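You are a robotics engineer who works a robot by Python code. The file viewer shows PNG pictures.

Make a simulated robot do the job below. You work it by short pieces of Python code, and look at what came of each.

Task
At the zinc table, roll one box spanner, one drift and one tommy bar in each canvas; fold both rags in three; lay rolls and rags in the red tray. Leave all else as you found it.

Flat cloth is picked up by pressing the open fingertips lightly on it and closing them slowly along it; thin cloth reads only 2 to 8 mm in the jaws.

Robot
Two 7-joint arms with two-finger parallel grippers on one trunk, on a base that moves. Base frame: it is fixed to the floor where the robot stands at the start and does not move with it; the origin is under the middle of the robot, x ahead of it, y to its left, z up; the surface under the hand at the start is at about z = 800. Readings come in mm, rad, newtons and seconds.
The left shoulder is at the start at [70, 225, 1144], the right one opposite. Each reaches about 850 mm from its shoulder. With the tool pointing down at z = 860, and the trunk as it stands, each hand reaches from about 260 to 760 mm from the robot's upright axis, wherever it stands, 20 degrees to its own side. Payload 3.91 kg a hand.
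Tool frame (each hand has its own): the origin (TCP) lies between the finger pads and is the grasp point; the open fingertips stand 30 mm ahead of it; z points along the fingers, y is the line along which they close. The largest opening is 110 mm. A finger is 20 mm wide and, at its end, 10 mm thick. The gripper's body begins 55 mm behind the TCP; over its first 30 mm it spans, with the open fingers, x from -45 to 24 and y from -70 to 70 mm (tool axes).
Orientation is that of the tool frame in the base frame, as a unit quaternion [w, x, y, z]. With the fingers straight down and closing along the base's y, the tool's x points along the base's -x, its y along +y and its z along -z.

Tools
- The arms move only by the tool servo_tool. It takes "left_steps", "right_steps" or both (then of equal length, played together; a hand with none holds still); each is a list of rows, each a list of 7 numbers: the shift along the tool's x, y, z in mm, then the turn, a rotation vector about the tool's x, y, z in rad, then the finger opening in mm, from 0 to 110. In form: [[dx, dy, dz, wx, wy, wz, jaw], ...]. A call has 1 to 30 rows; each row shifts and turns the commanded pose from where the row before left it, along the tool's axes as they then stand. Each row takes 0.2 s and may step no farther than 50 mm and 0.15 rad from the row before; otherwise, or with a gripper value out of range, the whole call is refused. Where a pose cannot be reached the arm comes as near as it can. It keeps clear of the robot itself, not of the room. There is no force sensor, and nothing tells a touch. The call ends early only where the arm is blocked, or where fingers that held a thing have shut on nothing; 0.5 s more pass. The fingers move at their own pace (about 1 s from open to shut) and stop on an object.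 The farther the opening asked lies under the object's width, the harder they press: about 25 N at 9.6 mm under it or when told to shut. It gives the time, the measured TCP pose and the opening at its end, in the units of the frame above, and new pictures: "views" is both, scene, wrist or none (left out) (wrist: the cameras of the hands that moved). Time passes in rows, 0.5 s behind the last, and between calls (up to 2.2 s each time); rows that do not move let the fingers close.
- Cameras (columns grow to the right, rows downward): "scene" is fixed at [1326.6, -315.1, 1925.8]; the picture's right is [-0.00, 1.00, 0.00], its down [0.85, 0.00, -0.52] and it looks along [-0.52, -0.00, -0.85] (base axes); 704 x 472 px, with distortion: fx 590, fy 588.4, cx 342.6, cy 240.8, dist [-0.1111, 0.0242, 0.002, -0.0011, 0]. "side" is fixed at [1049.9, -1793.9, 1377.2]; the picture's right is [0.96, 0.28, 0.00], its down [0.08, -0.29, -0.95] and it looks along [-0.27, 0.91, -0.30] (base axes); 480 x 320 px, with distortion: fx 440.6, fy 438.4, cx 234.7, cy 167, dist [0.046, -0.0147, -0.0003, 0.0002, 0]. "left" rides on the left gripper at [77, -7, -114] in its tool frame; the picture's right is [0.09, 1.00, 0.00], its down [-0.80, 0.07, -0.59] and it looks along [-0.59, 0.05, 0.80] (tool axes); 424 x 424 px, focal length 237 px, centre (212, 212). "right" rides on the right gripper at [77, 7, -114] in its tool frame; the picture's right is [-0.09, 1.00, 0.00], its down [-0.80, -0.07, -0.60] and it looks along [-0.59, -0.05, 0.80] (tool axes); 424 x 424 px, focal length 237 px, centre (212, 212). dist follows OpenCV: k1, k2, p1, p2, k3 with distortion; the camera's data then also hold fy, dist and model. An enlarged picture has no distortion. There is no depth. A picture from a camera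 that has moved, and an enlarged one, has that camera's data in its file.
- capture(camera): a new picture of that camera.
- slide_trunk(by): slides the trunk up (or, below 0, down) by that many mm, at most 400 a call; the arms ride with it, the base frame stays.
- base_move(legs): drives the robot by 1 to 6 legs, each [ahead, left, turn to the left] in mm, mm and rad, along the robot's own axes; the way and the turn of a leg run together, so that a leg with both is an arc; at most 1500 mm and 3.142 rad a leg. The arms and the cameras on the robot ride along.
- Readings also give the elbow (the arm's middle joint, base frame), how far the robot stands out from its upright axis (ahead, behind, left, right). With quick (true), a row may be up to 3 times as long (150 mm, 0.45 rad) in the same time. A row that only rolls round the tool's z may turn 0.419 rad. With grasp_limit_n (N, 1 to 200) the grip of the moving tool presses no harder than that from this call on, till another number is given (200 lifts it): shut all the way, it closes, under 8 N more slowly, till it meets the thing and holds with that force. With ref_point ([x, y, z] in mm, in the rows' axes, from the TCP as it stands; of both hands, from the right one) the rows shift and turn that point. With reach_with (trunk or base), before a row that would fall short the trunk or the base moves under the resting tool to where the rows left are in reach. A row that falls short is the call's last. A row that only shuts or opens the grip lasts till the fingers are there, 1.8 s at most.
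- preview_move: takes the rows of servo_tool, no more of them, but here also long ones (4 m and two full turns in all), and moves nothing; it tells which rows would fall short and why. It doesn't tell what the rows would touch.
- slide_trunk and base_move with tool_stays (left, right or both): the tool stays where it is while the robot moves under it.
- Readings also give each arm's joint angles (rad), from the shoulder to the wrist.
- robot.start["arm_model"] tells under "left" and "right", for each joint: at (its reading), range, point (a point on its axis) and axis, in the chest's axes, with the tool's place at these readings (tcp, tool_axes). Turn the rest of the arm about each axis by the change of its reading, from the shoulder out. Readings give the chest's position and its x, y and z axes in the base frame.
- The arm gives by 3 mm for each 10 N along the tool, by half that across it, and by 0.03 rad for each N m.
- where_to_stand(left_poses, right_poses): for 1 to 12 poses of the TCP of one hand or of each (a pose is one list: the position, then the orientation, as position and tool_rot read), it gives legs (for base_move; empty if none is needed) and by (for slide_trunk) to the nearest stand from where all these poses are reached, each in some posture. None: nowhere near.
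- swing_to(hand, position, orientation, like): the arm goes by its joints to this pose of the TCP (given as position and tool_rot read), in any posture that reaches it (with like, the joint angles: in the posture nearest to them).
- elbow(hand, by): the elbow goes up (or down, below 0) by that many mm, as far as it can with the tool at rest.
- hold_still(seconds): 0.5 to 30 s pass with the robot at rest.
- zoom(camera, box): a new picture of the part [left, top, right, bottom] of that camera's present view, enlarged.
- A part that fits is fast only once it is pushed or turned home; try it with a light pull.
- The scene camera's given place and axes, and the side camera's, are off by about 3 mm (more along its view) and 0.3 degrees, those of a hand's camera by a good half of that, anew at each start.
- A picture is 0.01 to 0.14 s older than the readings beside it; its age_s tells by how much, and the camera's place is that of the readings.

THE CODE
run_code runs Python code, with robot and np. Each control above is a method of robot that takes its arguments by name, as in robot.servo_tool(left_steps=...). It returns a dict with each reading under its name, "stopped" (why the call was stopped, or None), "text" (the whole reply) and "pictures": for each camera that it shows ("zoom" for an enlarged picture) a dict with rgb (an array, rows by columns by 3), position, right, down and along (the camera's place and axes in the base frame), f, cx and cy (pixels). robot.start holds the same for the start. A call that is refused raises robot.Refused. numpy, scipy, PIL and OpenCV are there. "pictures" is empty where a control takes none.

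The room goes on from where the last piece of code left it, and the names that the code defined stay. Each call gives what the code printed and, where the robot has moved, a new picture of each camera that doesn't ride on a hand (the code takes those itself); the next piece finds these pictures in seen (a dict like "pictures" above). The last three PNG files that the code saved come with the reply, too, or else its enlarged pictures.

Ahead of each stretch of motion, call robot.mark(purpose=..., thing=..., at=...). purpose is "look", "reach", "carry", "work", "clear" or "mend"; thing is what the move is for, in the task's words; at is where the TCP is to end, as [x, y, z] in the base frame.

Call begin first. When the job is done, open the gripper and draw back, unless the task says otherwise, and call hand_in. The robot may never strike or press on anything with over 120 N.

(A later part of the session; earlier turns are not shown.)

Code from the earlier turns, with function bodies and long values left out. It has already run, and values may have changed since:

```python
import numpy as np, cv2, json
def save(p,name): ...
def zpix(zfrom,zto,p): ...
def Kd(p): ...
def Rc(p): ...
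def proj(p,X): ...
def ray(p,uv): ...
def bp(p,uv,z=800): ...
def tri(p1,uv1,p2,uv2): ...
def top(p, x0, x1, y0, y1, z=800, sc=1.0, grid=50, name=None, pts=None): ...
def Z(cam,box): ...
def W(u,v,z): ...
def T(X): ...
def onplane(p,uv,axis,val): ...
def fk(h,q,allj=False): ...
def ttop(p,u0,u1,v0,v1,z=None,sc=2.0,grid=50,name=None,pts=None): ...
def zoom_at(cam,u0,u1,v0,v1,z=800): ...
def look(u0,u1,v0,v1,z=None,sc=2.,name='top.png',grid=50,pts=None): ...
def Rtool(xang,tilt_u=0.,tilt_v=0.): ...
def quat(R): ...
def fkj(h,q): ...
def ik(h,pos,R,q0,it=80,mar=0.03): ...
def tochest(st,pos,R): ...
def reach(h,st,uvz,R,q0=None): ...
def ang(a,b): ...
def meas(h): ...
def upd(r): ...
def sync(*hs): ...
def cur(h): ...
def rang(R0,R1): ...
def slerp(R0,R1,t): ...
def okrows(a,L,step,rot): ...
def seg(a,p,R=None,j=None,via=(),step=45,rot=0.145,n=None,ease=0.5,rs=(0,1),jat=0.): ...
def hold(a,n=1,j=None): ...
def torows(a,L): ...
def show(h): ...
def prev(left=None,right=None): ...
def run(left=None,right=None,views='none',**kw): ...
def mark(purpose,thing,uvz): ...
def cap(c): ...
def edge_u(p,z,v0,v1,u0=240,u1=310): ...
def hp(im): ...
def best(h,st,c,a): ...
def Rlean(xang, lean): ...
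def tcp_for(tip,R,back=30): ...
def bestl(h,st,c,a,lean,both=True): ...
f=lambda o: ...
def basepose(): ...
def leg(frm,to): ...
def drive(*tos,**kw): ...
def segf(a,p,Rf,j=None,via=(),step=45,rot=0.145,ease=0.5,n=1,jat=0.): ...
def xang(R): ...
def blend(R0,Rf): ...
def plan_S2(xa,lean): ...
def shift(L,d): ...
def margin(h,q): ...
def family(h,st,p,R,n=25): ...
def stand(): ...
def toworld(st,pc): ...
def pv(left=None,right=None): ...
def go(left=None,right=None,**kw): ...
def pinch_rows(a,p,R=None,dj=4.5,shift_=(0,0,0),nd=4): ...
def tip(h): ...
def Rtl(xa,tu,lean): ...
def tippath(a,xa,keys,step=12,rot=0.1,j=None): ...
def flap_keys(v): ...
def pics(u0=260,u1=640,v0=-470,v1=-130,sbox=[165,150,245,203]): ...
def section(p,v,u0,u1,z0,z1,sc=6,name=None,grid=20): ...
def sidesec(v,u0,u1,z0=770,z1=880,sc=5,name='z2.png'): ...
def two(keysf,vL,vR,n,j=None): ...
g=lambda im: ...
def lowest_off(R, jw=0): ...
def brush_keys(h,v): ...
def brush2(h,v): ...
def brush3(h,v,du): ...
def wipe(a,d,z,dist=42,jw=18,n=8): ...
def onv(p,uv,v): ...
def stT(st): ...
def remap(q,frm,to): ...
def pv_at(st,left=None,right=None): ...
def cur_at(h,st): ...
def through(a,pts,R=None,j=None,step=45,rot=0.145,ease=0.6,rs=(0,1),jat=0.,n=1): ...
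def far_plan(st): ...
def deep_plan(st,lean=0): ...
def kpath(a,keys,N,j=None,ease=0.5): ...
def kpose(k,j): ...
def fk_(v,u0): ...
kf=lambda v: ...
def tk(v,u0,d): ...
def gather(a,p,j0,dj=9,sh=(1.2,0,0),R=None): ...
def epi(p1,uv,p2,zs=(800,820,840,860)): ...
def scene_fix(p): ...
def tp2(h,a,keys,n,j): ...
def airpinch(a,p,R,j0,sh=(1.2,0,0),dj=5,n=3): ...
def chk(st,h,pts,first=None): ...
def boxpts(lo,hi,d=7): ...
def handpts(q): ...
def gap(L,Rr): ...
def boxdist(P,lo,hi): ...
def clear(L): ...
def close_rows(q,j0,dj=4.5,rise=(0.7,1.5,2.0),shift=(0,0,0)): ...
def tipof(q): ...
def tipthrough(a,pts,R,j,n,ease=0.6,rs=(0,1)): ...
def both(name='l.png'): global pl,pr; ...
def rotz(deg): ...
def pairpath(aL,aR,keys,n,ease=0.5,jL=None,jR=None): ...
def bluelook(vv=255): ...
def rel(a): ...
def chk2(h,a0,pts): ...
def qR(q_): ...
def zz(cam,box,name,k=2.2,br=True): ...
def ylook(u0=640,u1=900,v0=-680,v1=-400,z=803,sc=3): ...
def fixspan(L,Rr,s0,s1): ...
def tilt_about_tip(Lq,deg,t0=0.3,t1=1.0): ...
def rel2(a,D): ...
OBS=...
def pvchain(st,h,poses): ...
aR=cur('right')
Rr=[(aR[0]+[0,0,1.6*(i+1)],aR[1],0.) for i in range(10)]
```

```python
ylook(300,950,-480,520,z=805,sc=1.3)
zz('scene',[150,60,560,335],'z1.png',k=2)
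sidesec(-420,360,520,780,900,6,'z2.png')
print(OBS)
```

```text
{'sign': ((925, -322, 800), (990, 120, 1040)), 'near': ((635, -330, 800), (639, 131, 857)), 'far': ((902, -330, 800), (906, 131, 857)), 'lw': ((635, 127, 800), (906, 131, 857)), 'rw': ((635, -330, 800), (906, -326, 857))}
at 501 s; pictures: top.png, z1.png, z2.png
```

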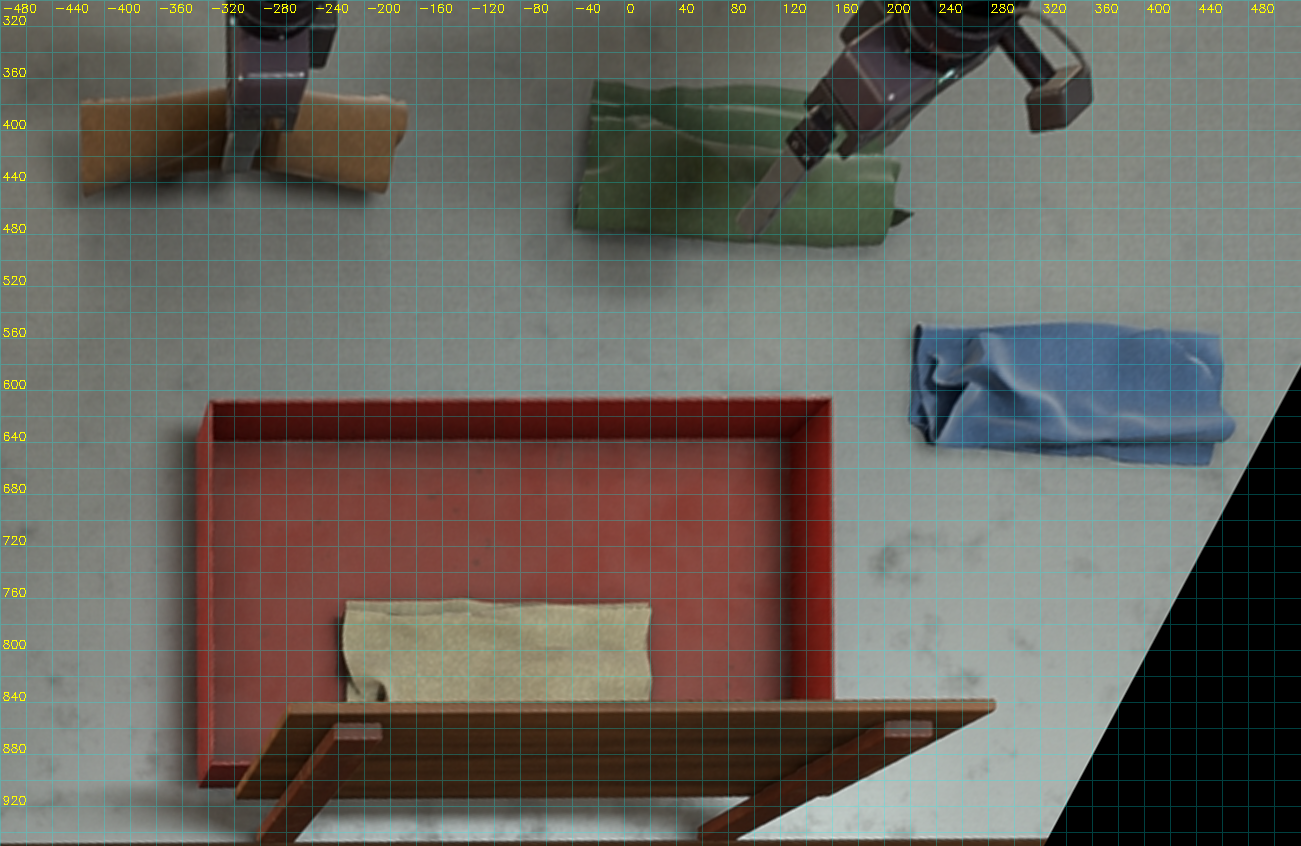

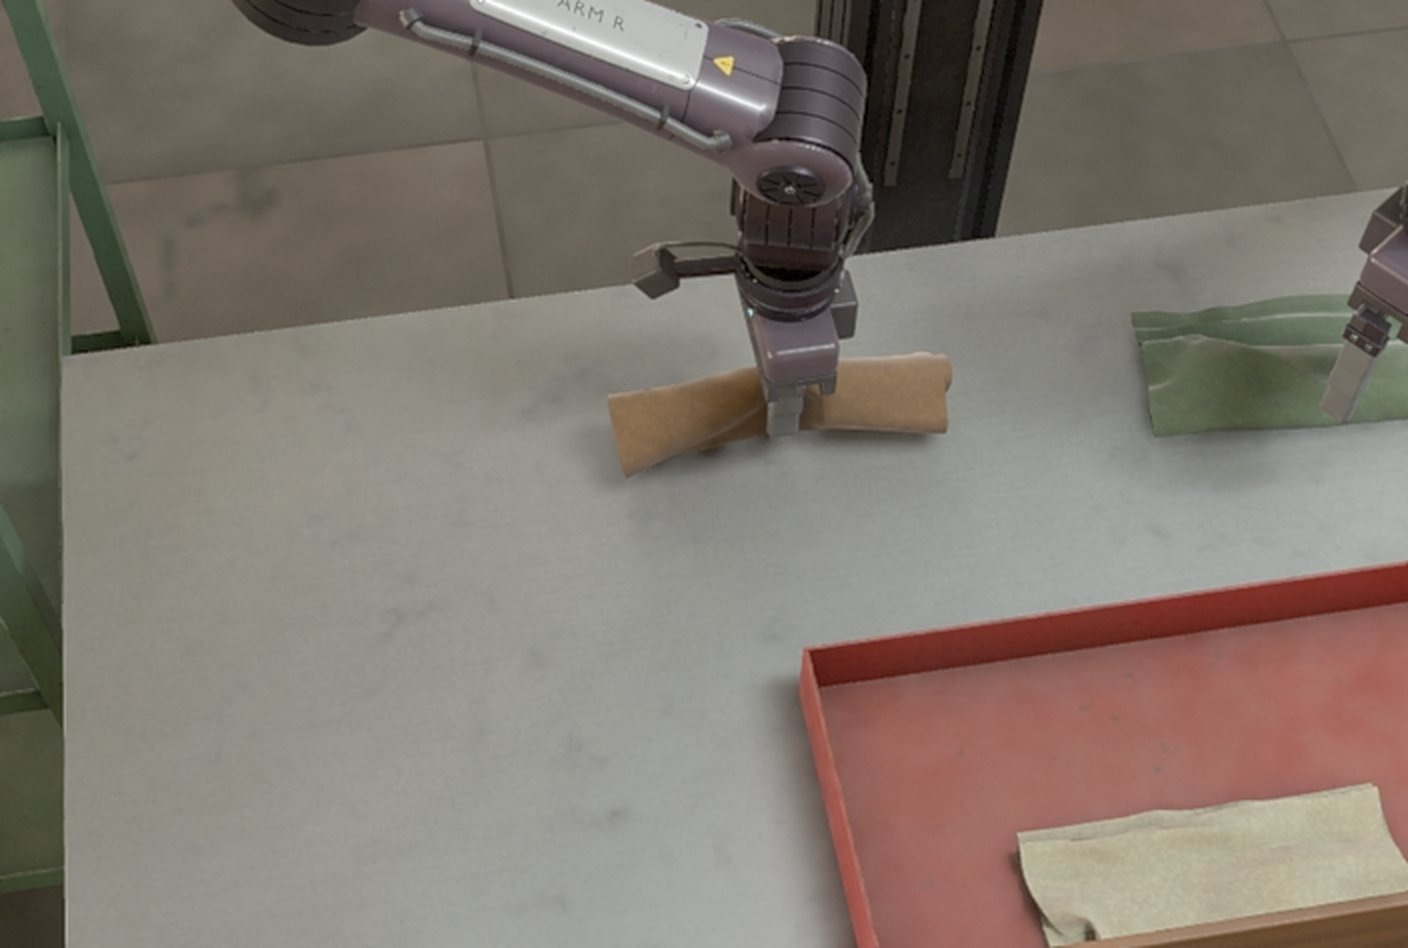

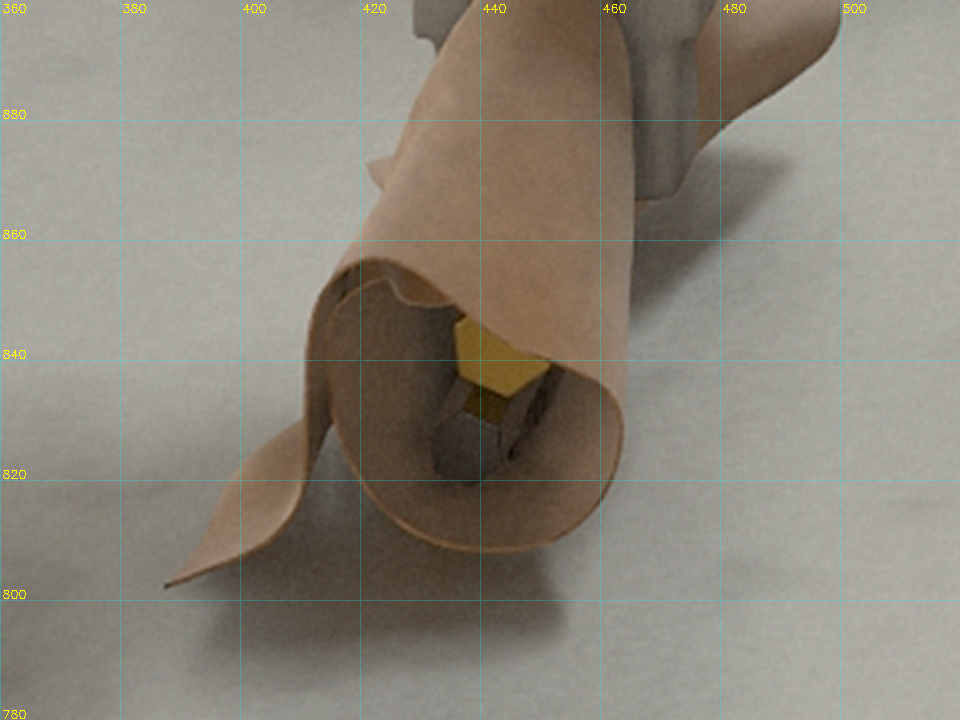

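```python
a=cur('right')
L=through(a,[(440,-304,893),(500,-297,930),(640,-278,938),(778,-256,934)],Rtool(0),0,n=30,ease=0.9,rs=(0.15,0.95))
print(len(L),clear(L),min(gap([cur('left')],L)))
print([ (int(q[0][0]),int(q[0][2])) for q in L])
mark('carry','brown roll',(778,-270,852))
r=go(right=L)
ylook(560,950,-420,-100,z=900,sc=3)
sidesec(-256,600,950,780,1000,4,'z2.png')
both()
```

```text
30 {'sign': 42, 'near': 50, 'far': 123, 'lw': 337, 'rw': 60} 233
[(429, 862), (430, 866), (432, 873), (434, 881), (438, 890), (445, 900), (455, 909), (466, 917), (480, 924), (496, 929), (513, 931), (530, 933), (548, 934), (567, 935), (585, 936), (604, 937), (622, 937), (641, 937), (658, 937), (675, 937), (691, 937), (707, 937), (721, 936), (734, 936), (746, 935), (756, 935), (764, 934), (771, 934), (775, 934), (778, 934)]
right uvz [ 779.3 -254.8  933.5] err [ 1.3  1.2 -0.5] rerr 0.004 w 21.6 q [ 1.78  0.09 -2.34  0.8  -1.14  0.66 -0.81]
at 508 s; pictures: scene, side, top.png, z2.png, l.png
```

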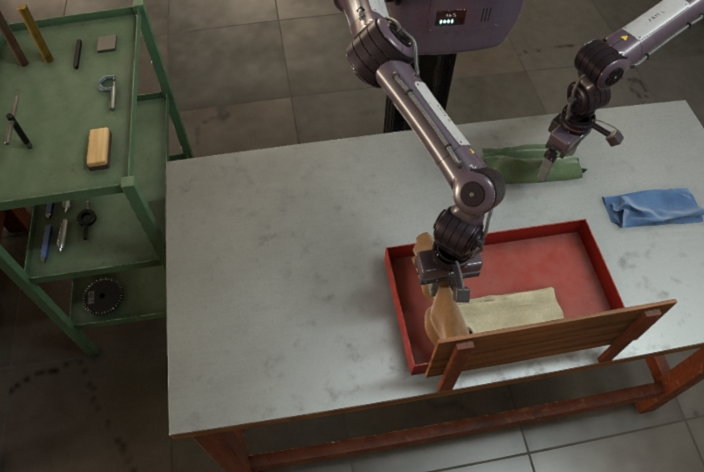

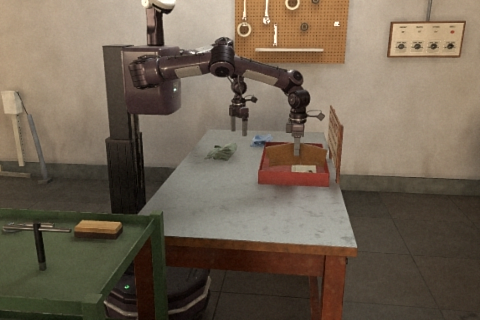

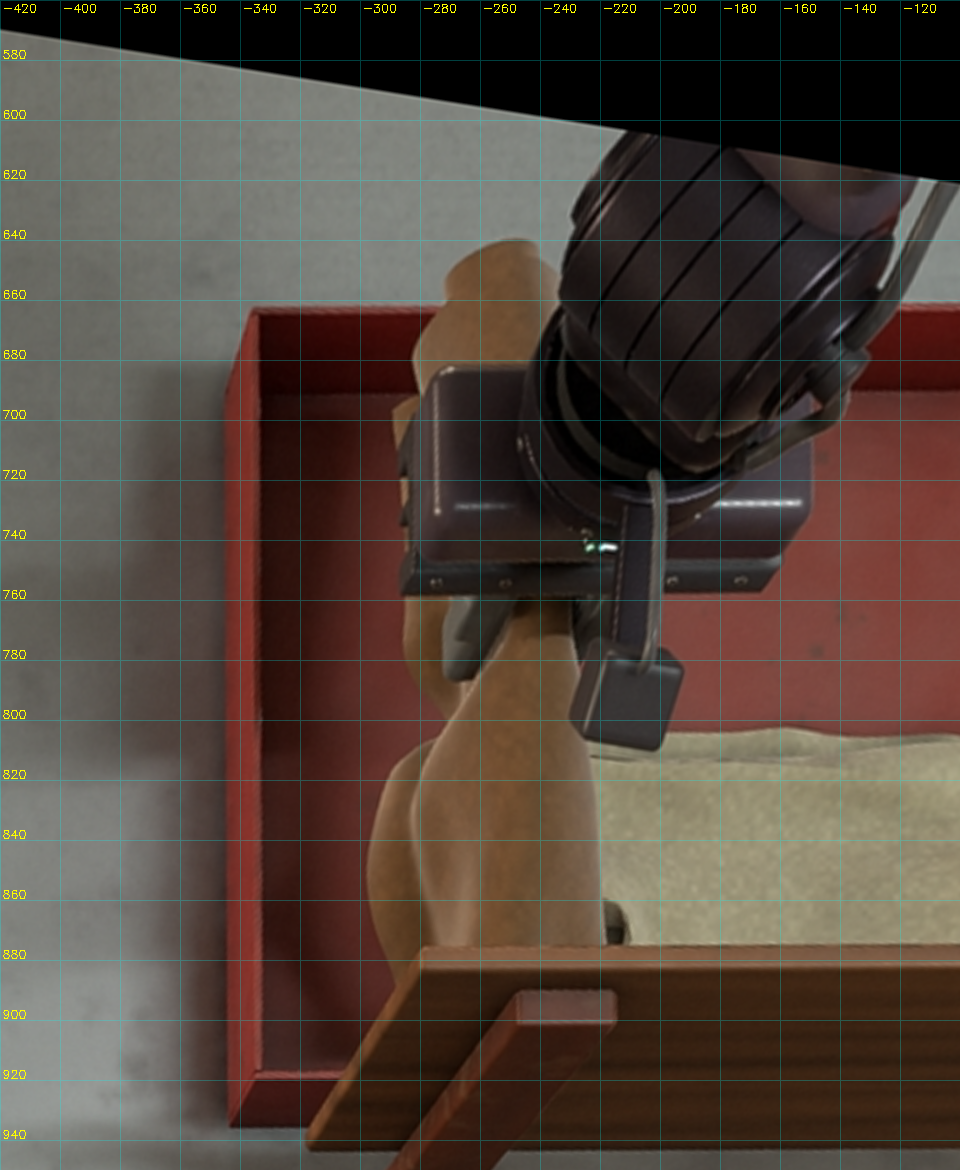

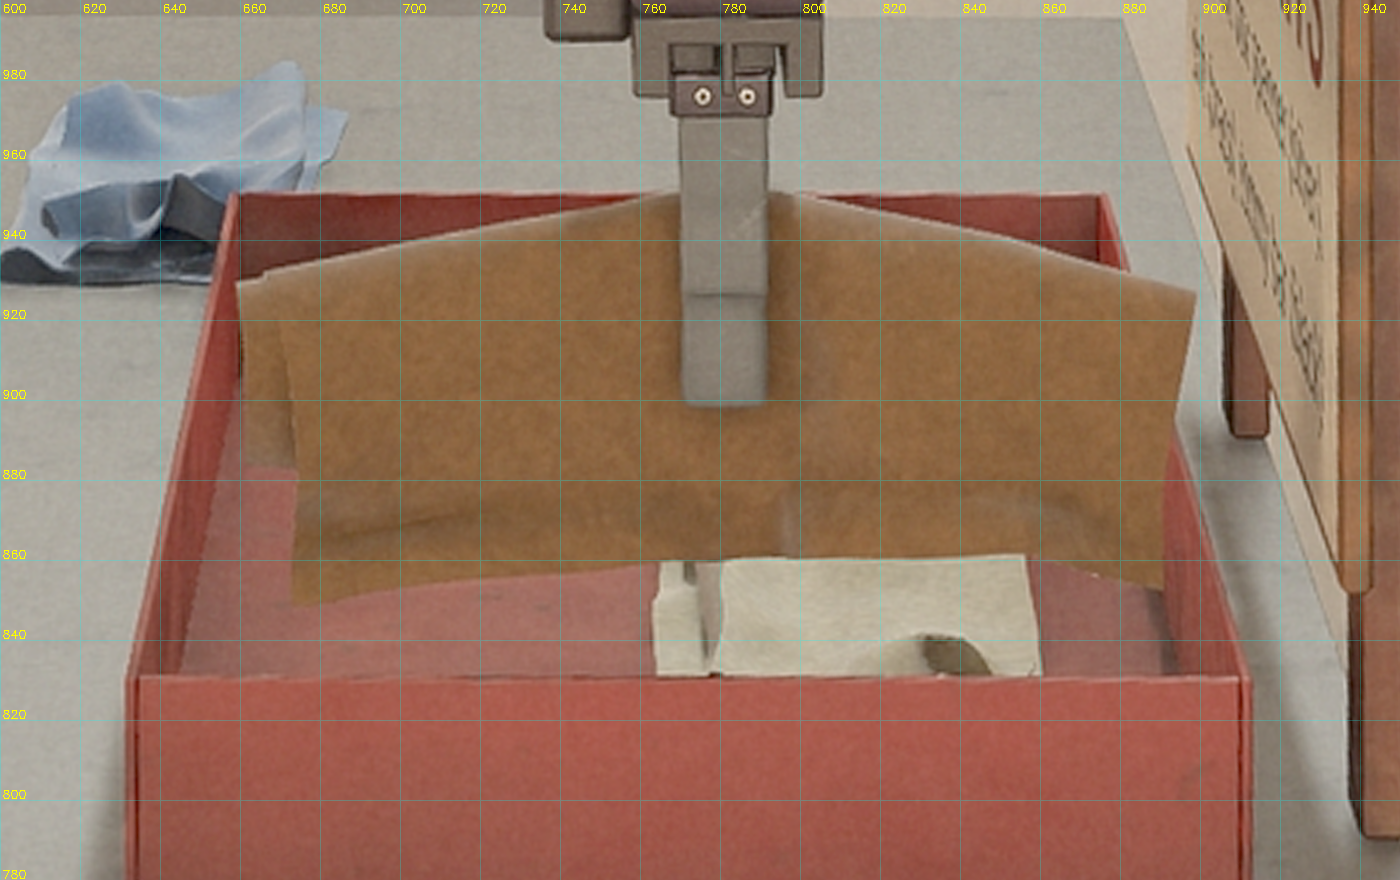

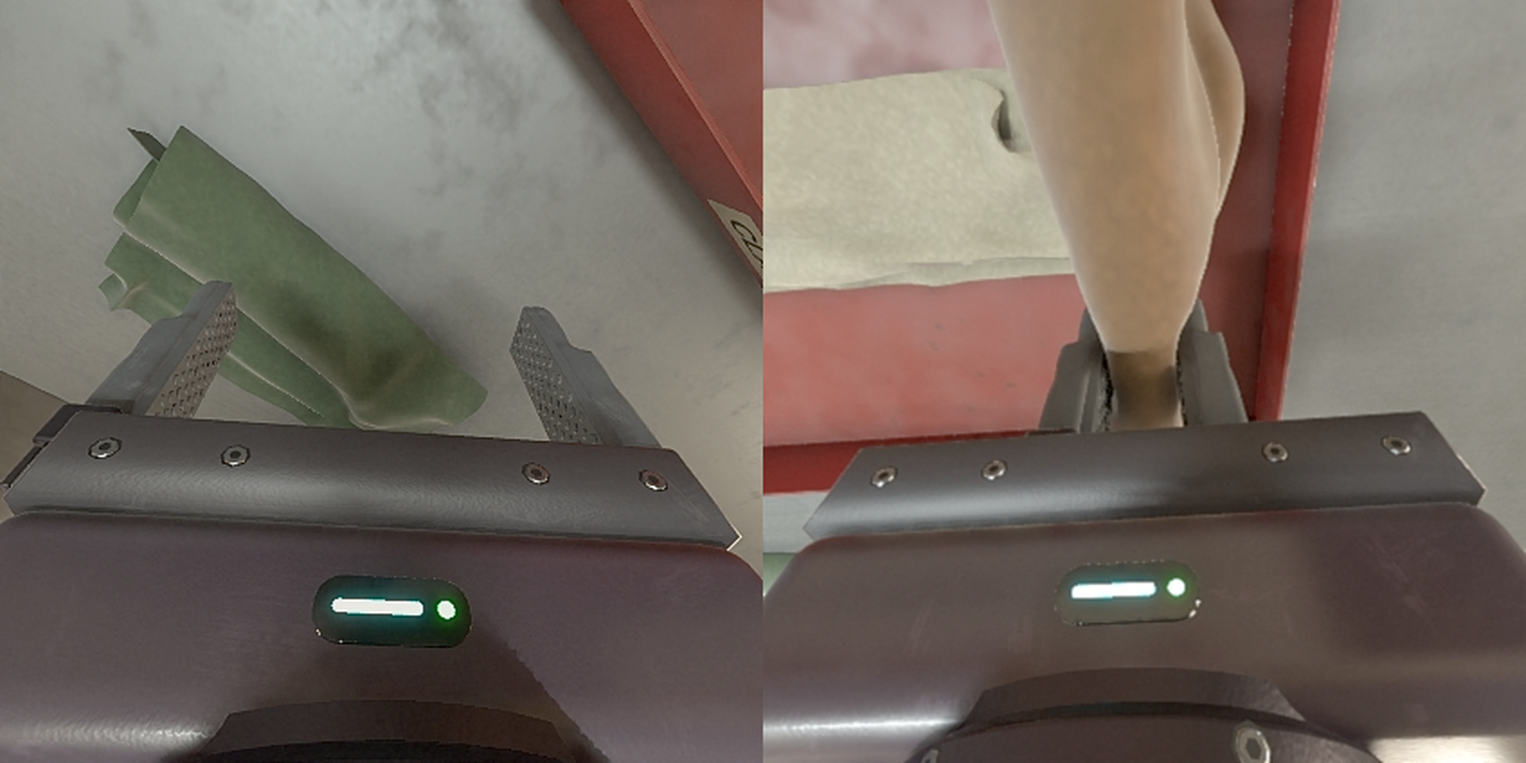

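```python
sidesec(-40,350,520,780,880,7,'z2.png')
ylook(340,530,-80,250,z=815,sc=4)
zz('left',[40,50,290,300],'z1.png',k=1.5)
```

```text
at 508 s; pictures: z2.png, top.png, z1.png
```

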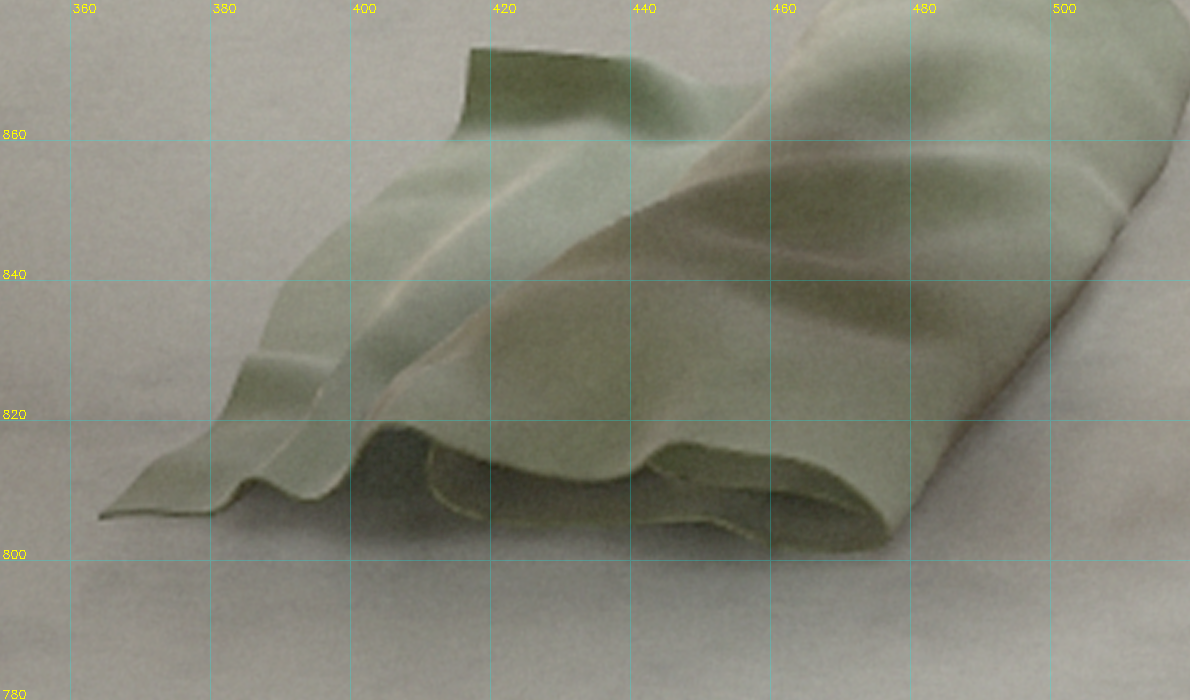

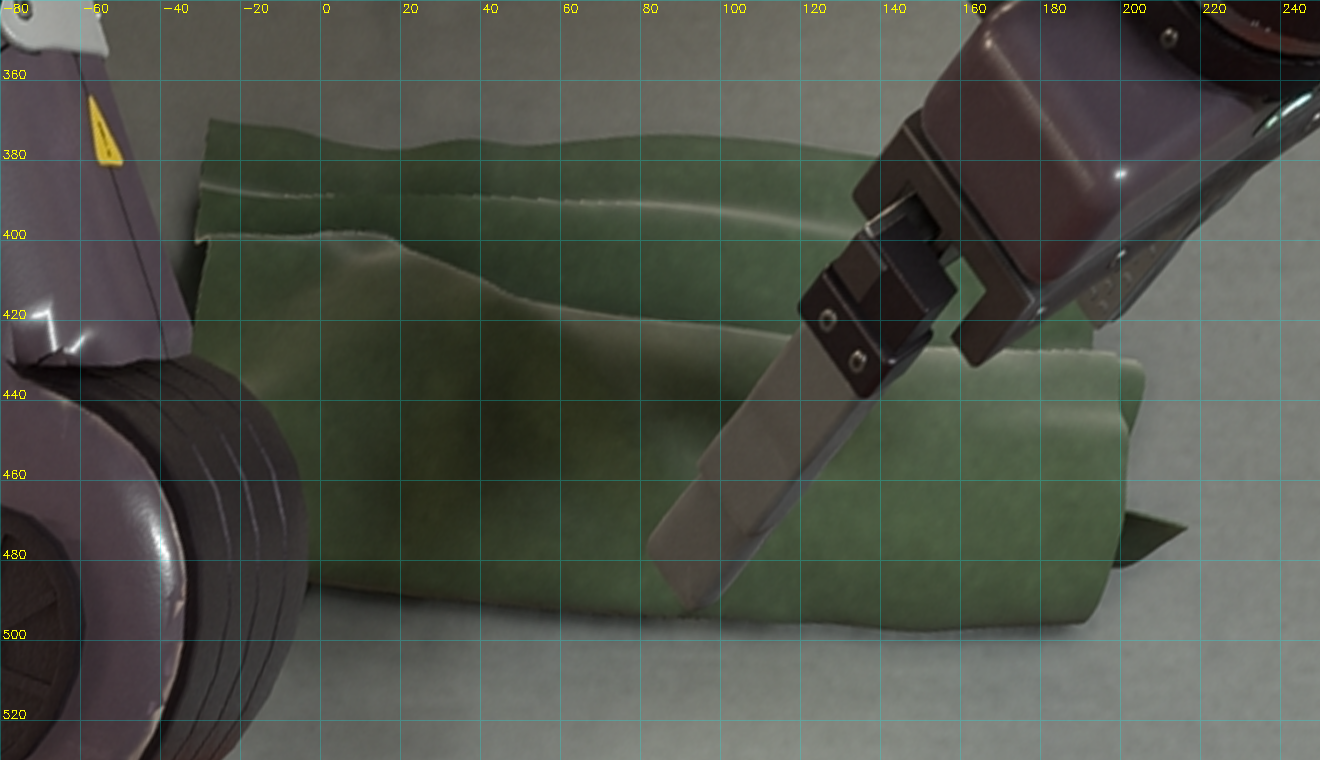

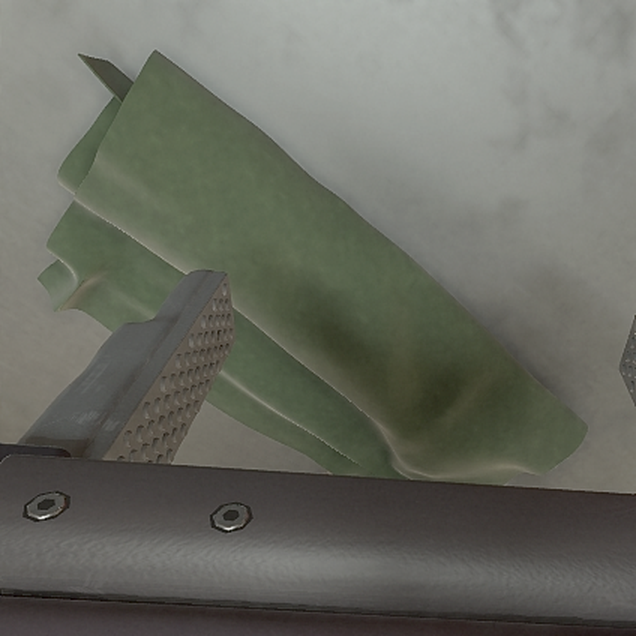

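```python
a=cur('right')
L=through(a,[(772,-246,912),(771,-242,884),(771,-250,872),(771,-268,864),(771,-281,859)],Rtool(0),0,n=18,ease=0.6)
print(len(L),clear(L))
print([ (int(q[0][1]),int(q[0][2])) for q in L])
mark('carry','brown roll',(771,-281,857))
r=go(right=L)
ylook(600,930,-380,-150,z=825,sc=3)
sidesec(-281,600,950,780,960,4,'z2.png')
both()
```

```text
18 {'sign': 42, 'near': 104, 'far': 100, 'lw': 310, 'rw': 32}
[(-254, 931), (-252, 928), (-250, 924), (-248, 919), (-246, 914), (-245, 907), (-243, 900), (-242, 893), (-242, 886), (-243, 879), (-247, 873), (-253, 869), (-259, 867), (-265, 865), (-270, 863), (-274, 861), (-278, 859), (-281, 859)]
right uvz [ 772.6 -280.   859. ] err [1.6 1.  0. ] rerr 0.003 w 21.6 q [ 1.6   0.15 -2.22  0.71 -1.14  0.49 -0.92]
at 512 s; pictures: scene, side, top.png, z2.png, l.png
```

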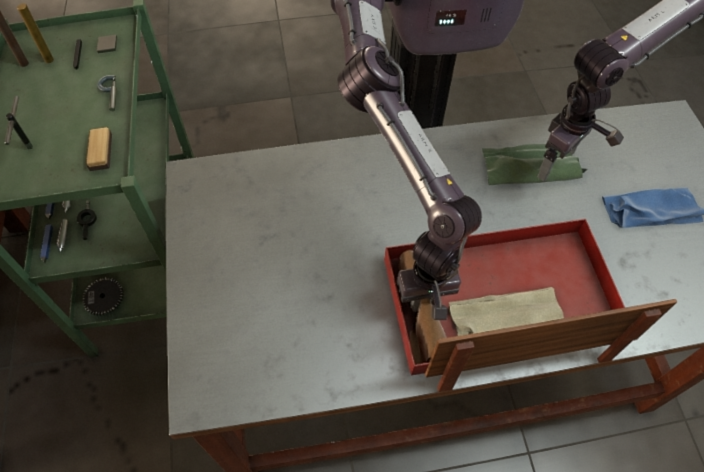

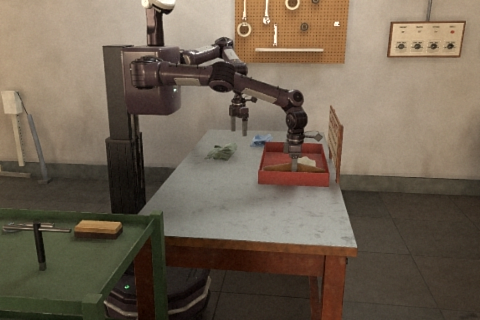

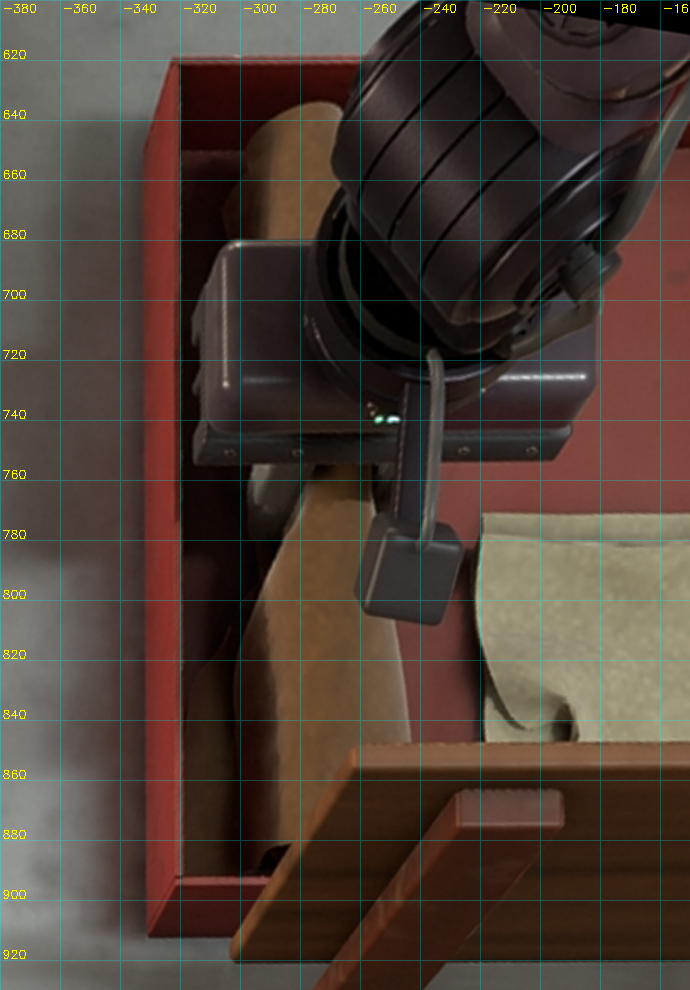

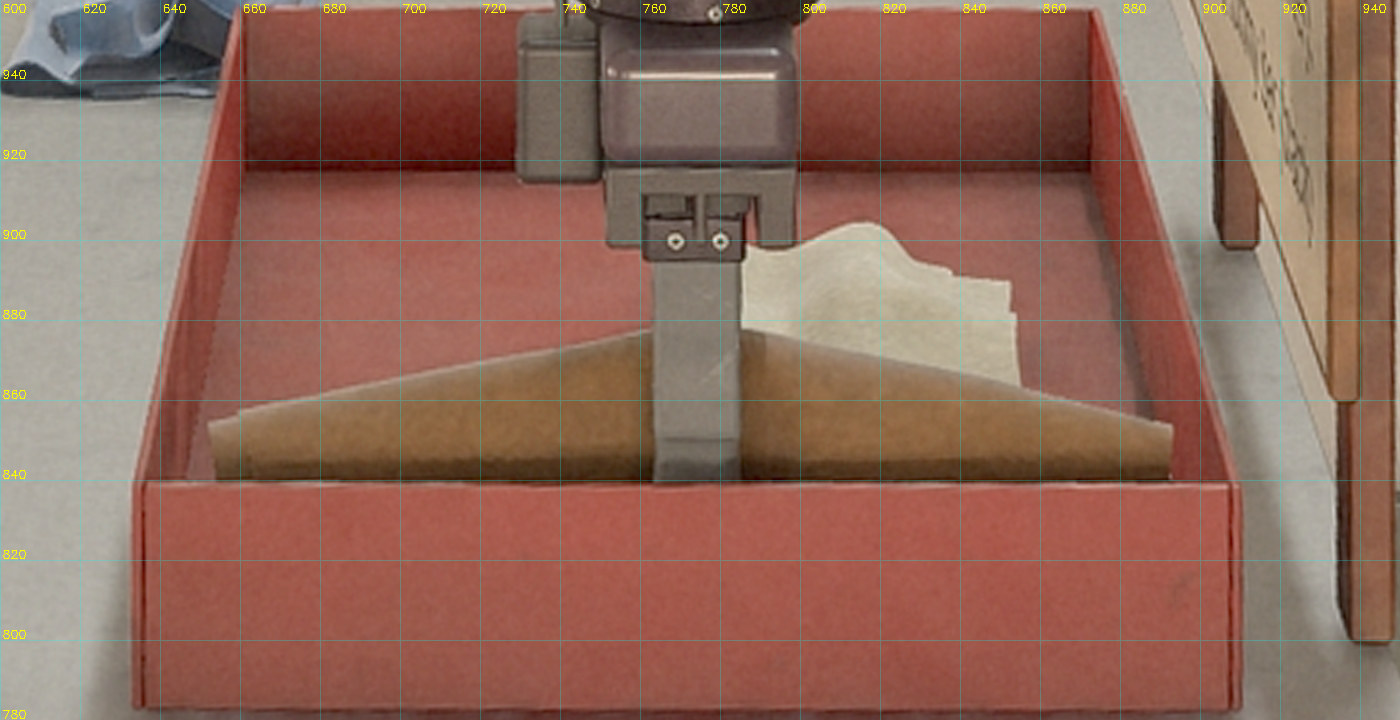

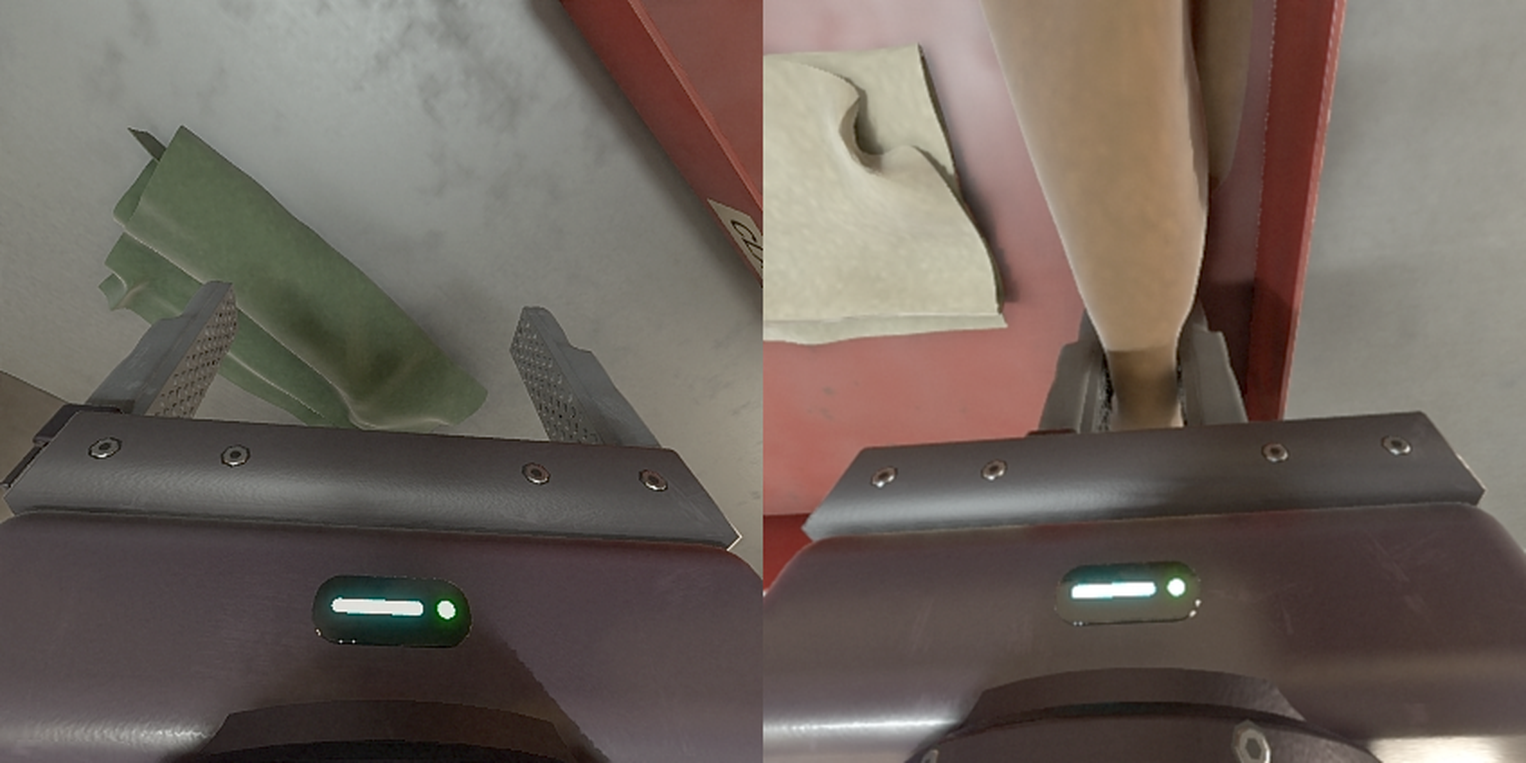

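```python
a=cur('right')
L=[(a[0]+np.array([0,-0.2*i,-1.5*i]),a[1],0.) for i in range(1,6)]
r=go(right=L)
mark('clear','brown roll',(760,-280,940))
a=cur('right')
L=[(a[0],a[1],float(j)) for j in (14,19,23,27,31,35,40,45,50)]
print(clear(L))
r=go(right=L)
both()
ylook(600,930,-380,-150,z=825,sc=3)
```

```text
right uvz [ 772.9 -281.5  852.9] err [1.9 0.5 1.4] rerr 0.003 w 21.6 q [ 1.59  0.14 -2.22  0.69 -1.13  0.5  -0.92]
{'sign': 49, 'near': 100, 'far': 93, 'lw': 342, 'rw': 6}
right uvz [ 771.5 -282.   851.8] err [ 0.5 -0.   0.3] rerr 0.005 w 50.2 q [ 1.59  0.14 -2.22  0.69 -1.13  0.49 -0.92]
at 521 s; pictures: scene, side, l.png, top.png
```

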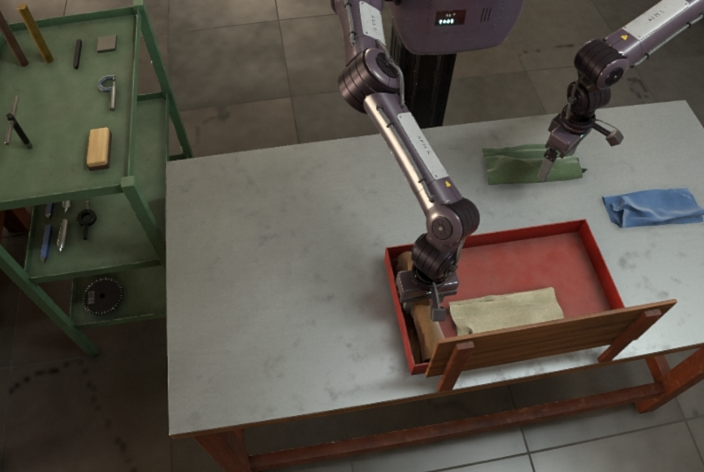

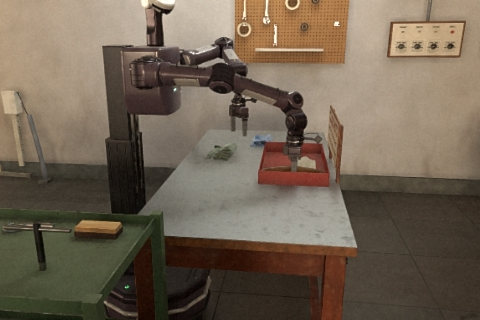

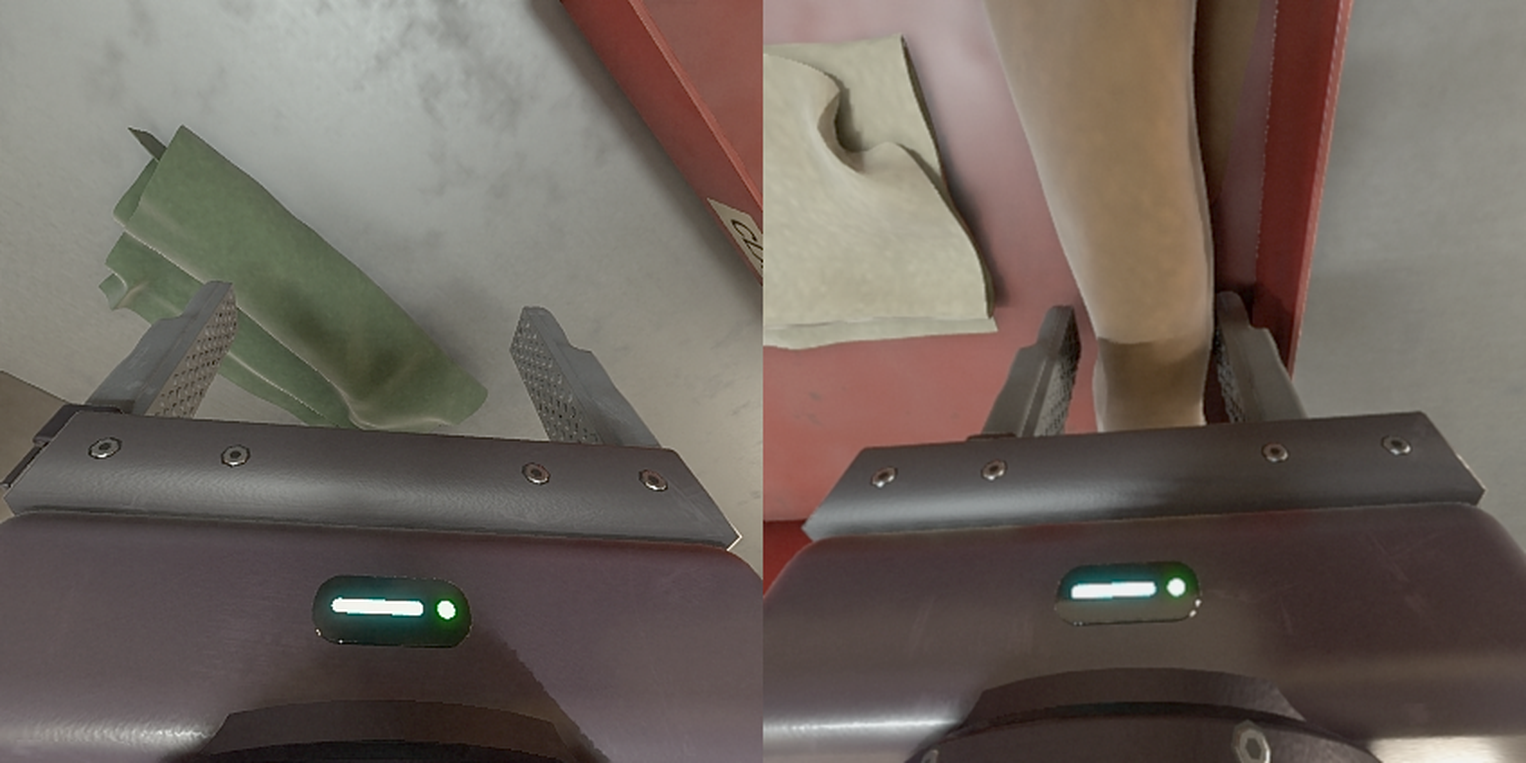

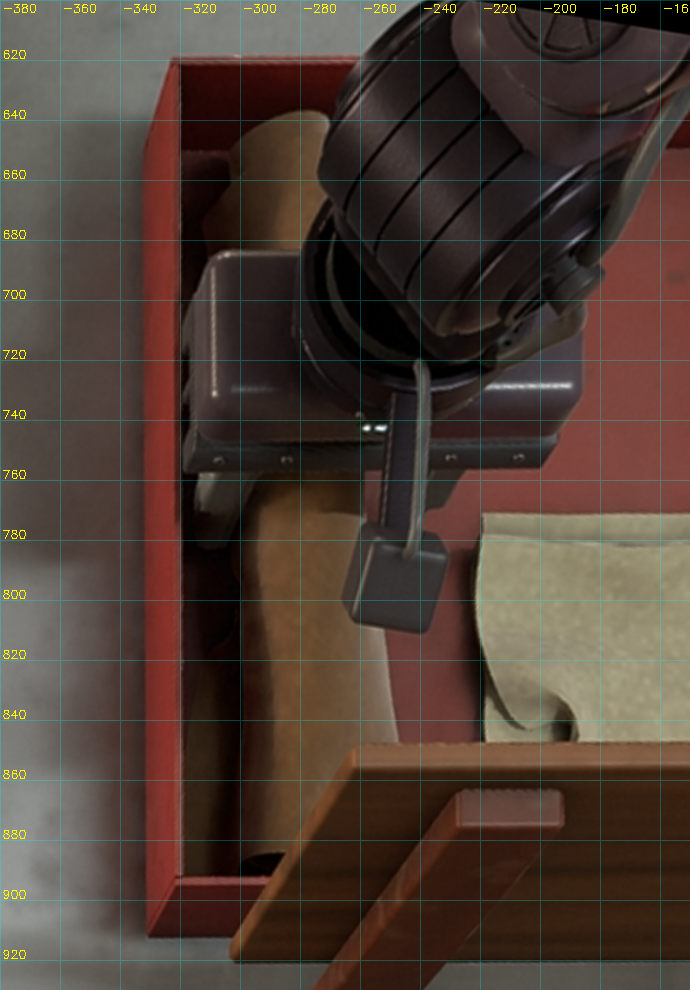

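```python
a=cur('right'); b=cur('left')
R_=through(a,[(771,-282,885),(762,-278,935),(745,-272,960)],Rtool(0),50,n=11,ease=0.7)
L=seg(b,(457,86,880),Rtool(87),78,via=[(460,86,925)],n=11,ease=0.6,rs=(0,0.85))
print(len(L),len(R_),clear(R_),min(gap(L,R_)))
r=go(left=L,right=R_)
both()
ylook(340,530,-80,250,z=815,sc=4)
zz('scene',[370,210,520,390],'z1.png',k=1.6)
```

```text
11 11 {'sign': 49, 'near': 102, 'far': 98, 'lw': 343, 'rw': 6} 297
left uvz [457.8  86.3 880.2] err [0.8 0.3 0.2] rerr 0.008 w 78.1 q [ 1.76  0.89 -2.08  2.29 -1.22 -0.14  1.3 ]
right uvz [ 745.  -272.   959.6] err [-0.  -0.  -0.4] rerr 0.006 w 50.2 q [ 1.83  0.29 -2.1   1.03 -1.3   0.44 -0.85]
at 525 s; pictures: scene, side, l.png, top.png, z1.png
```

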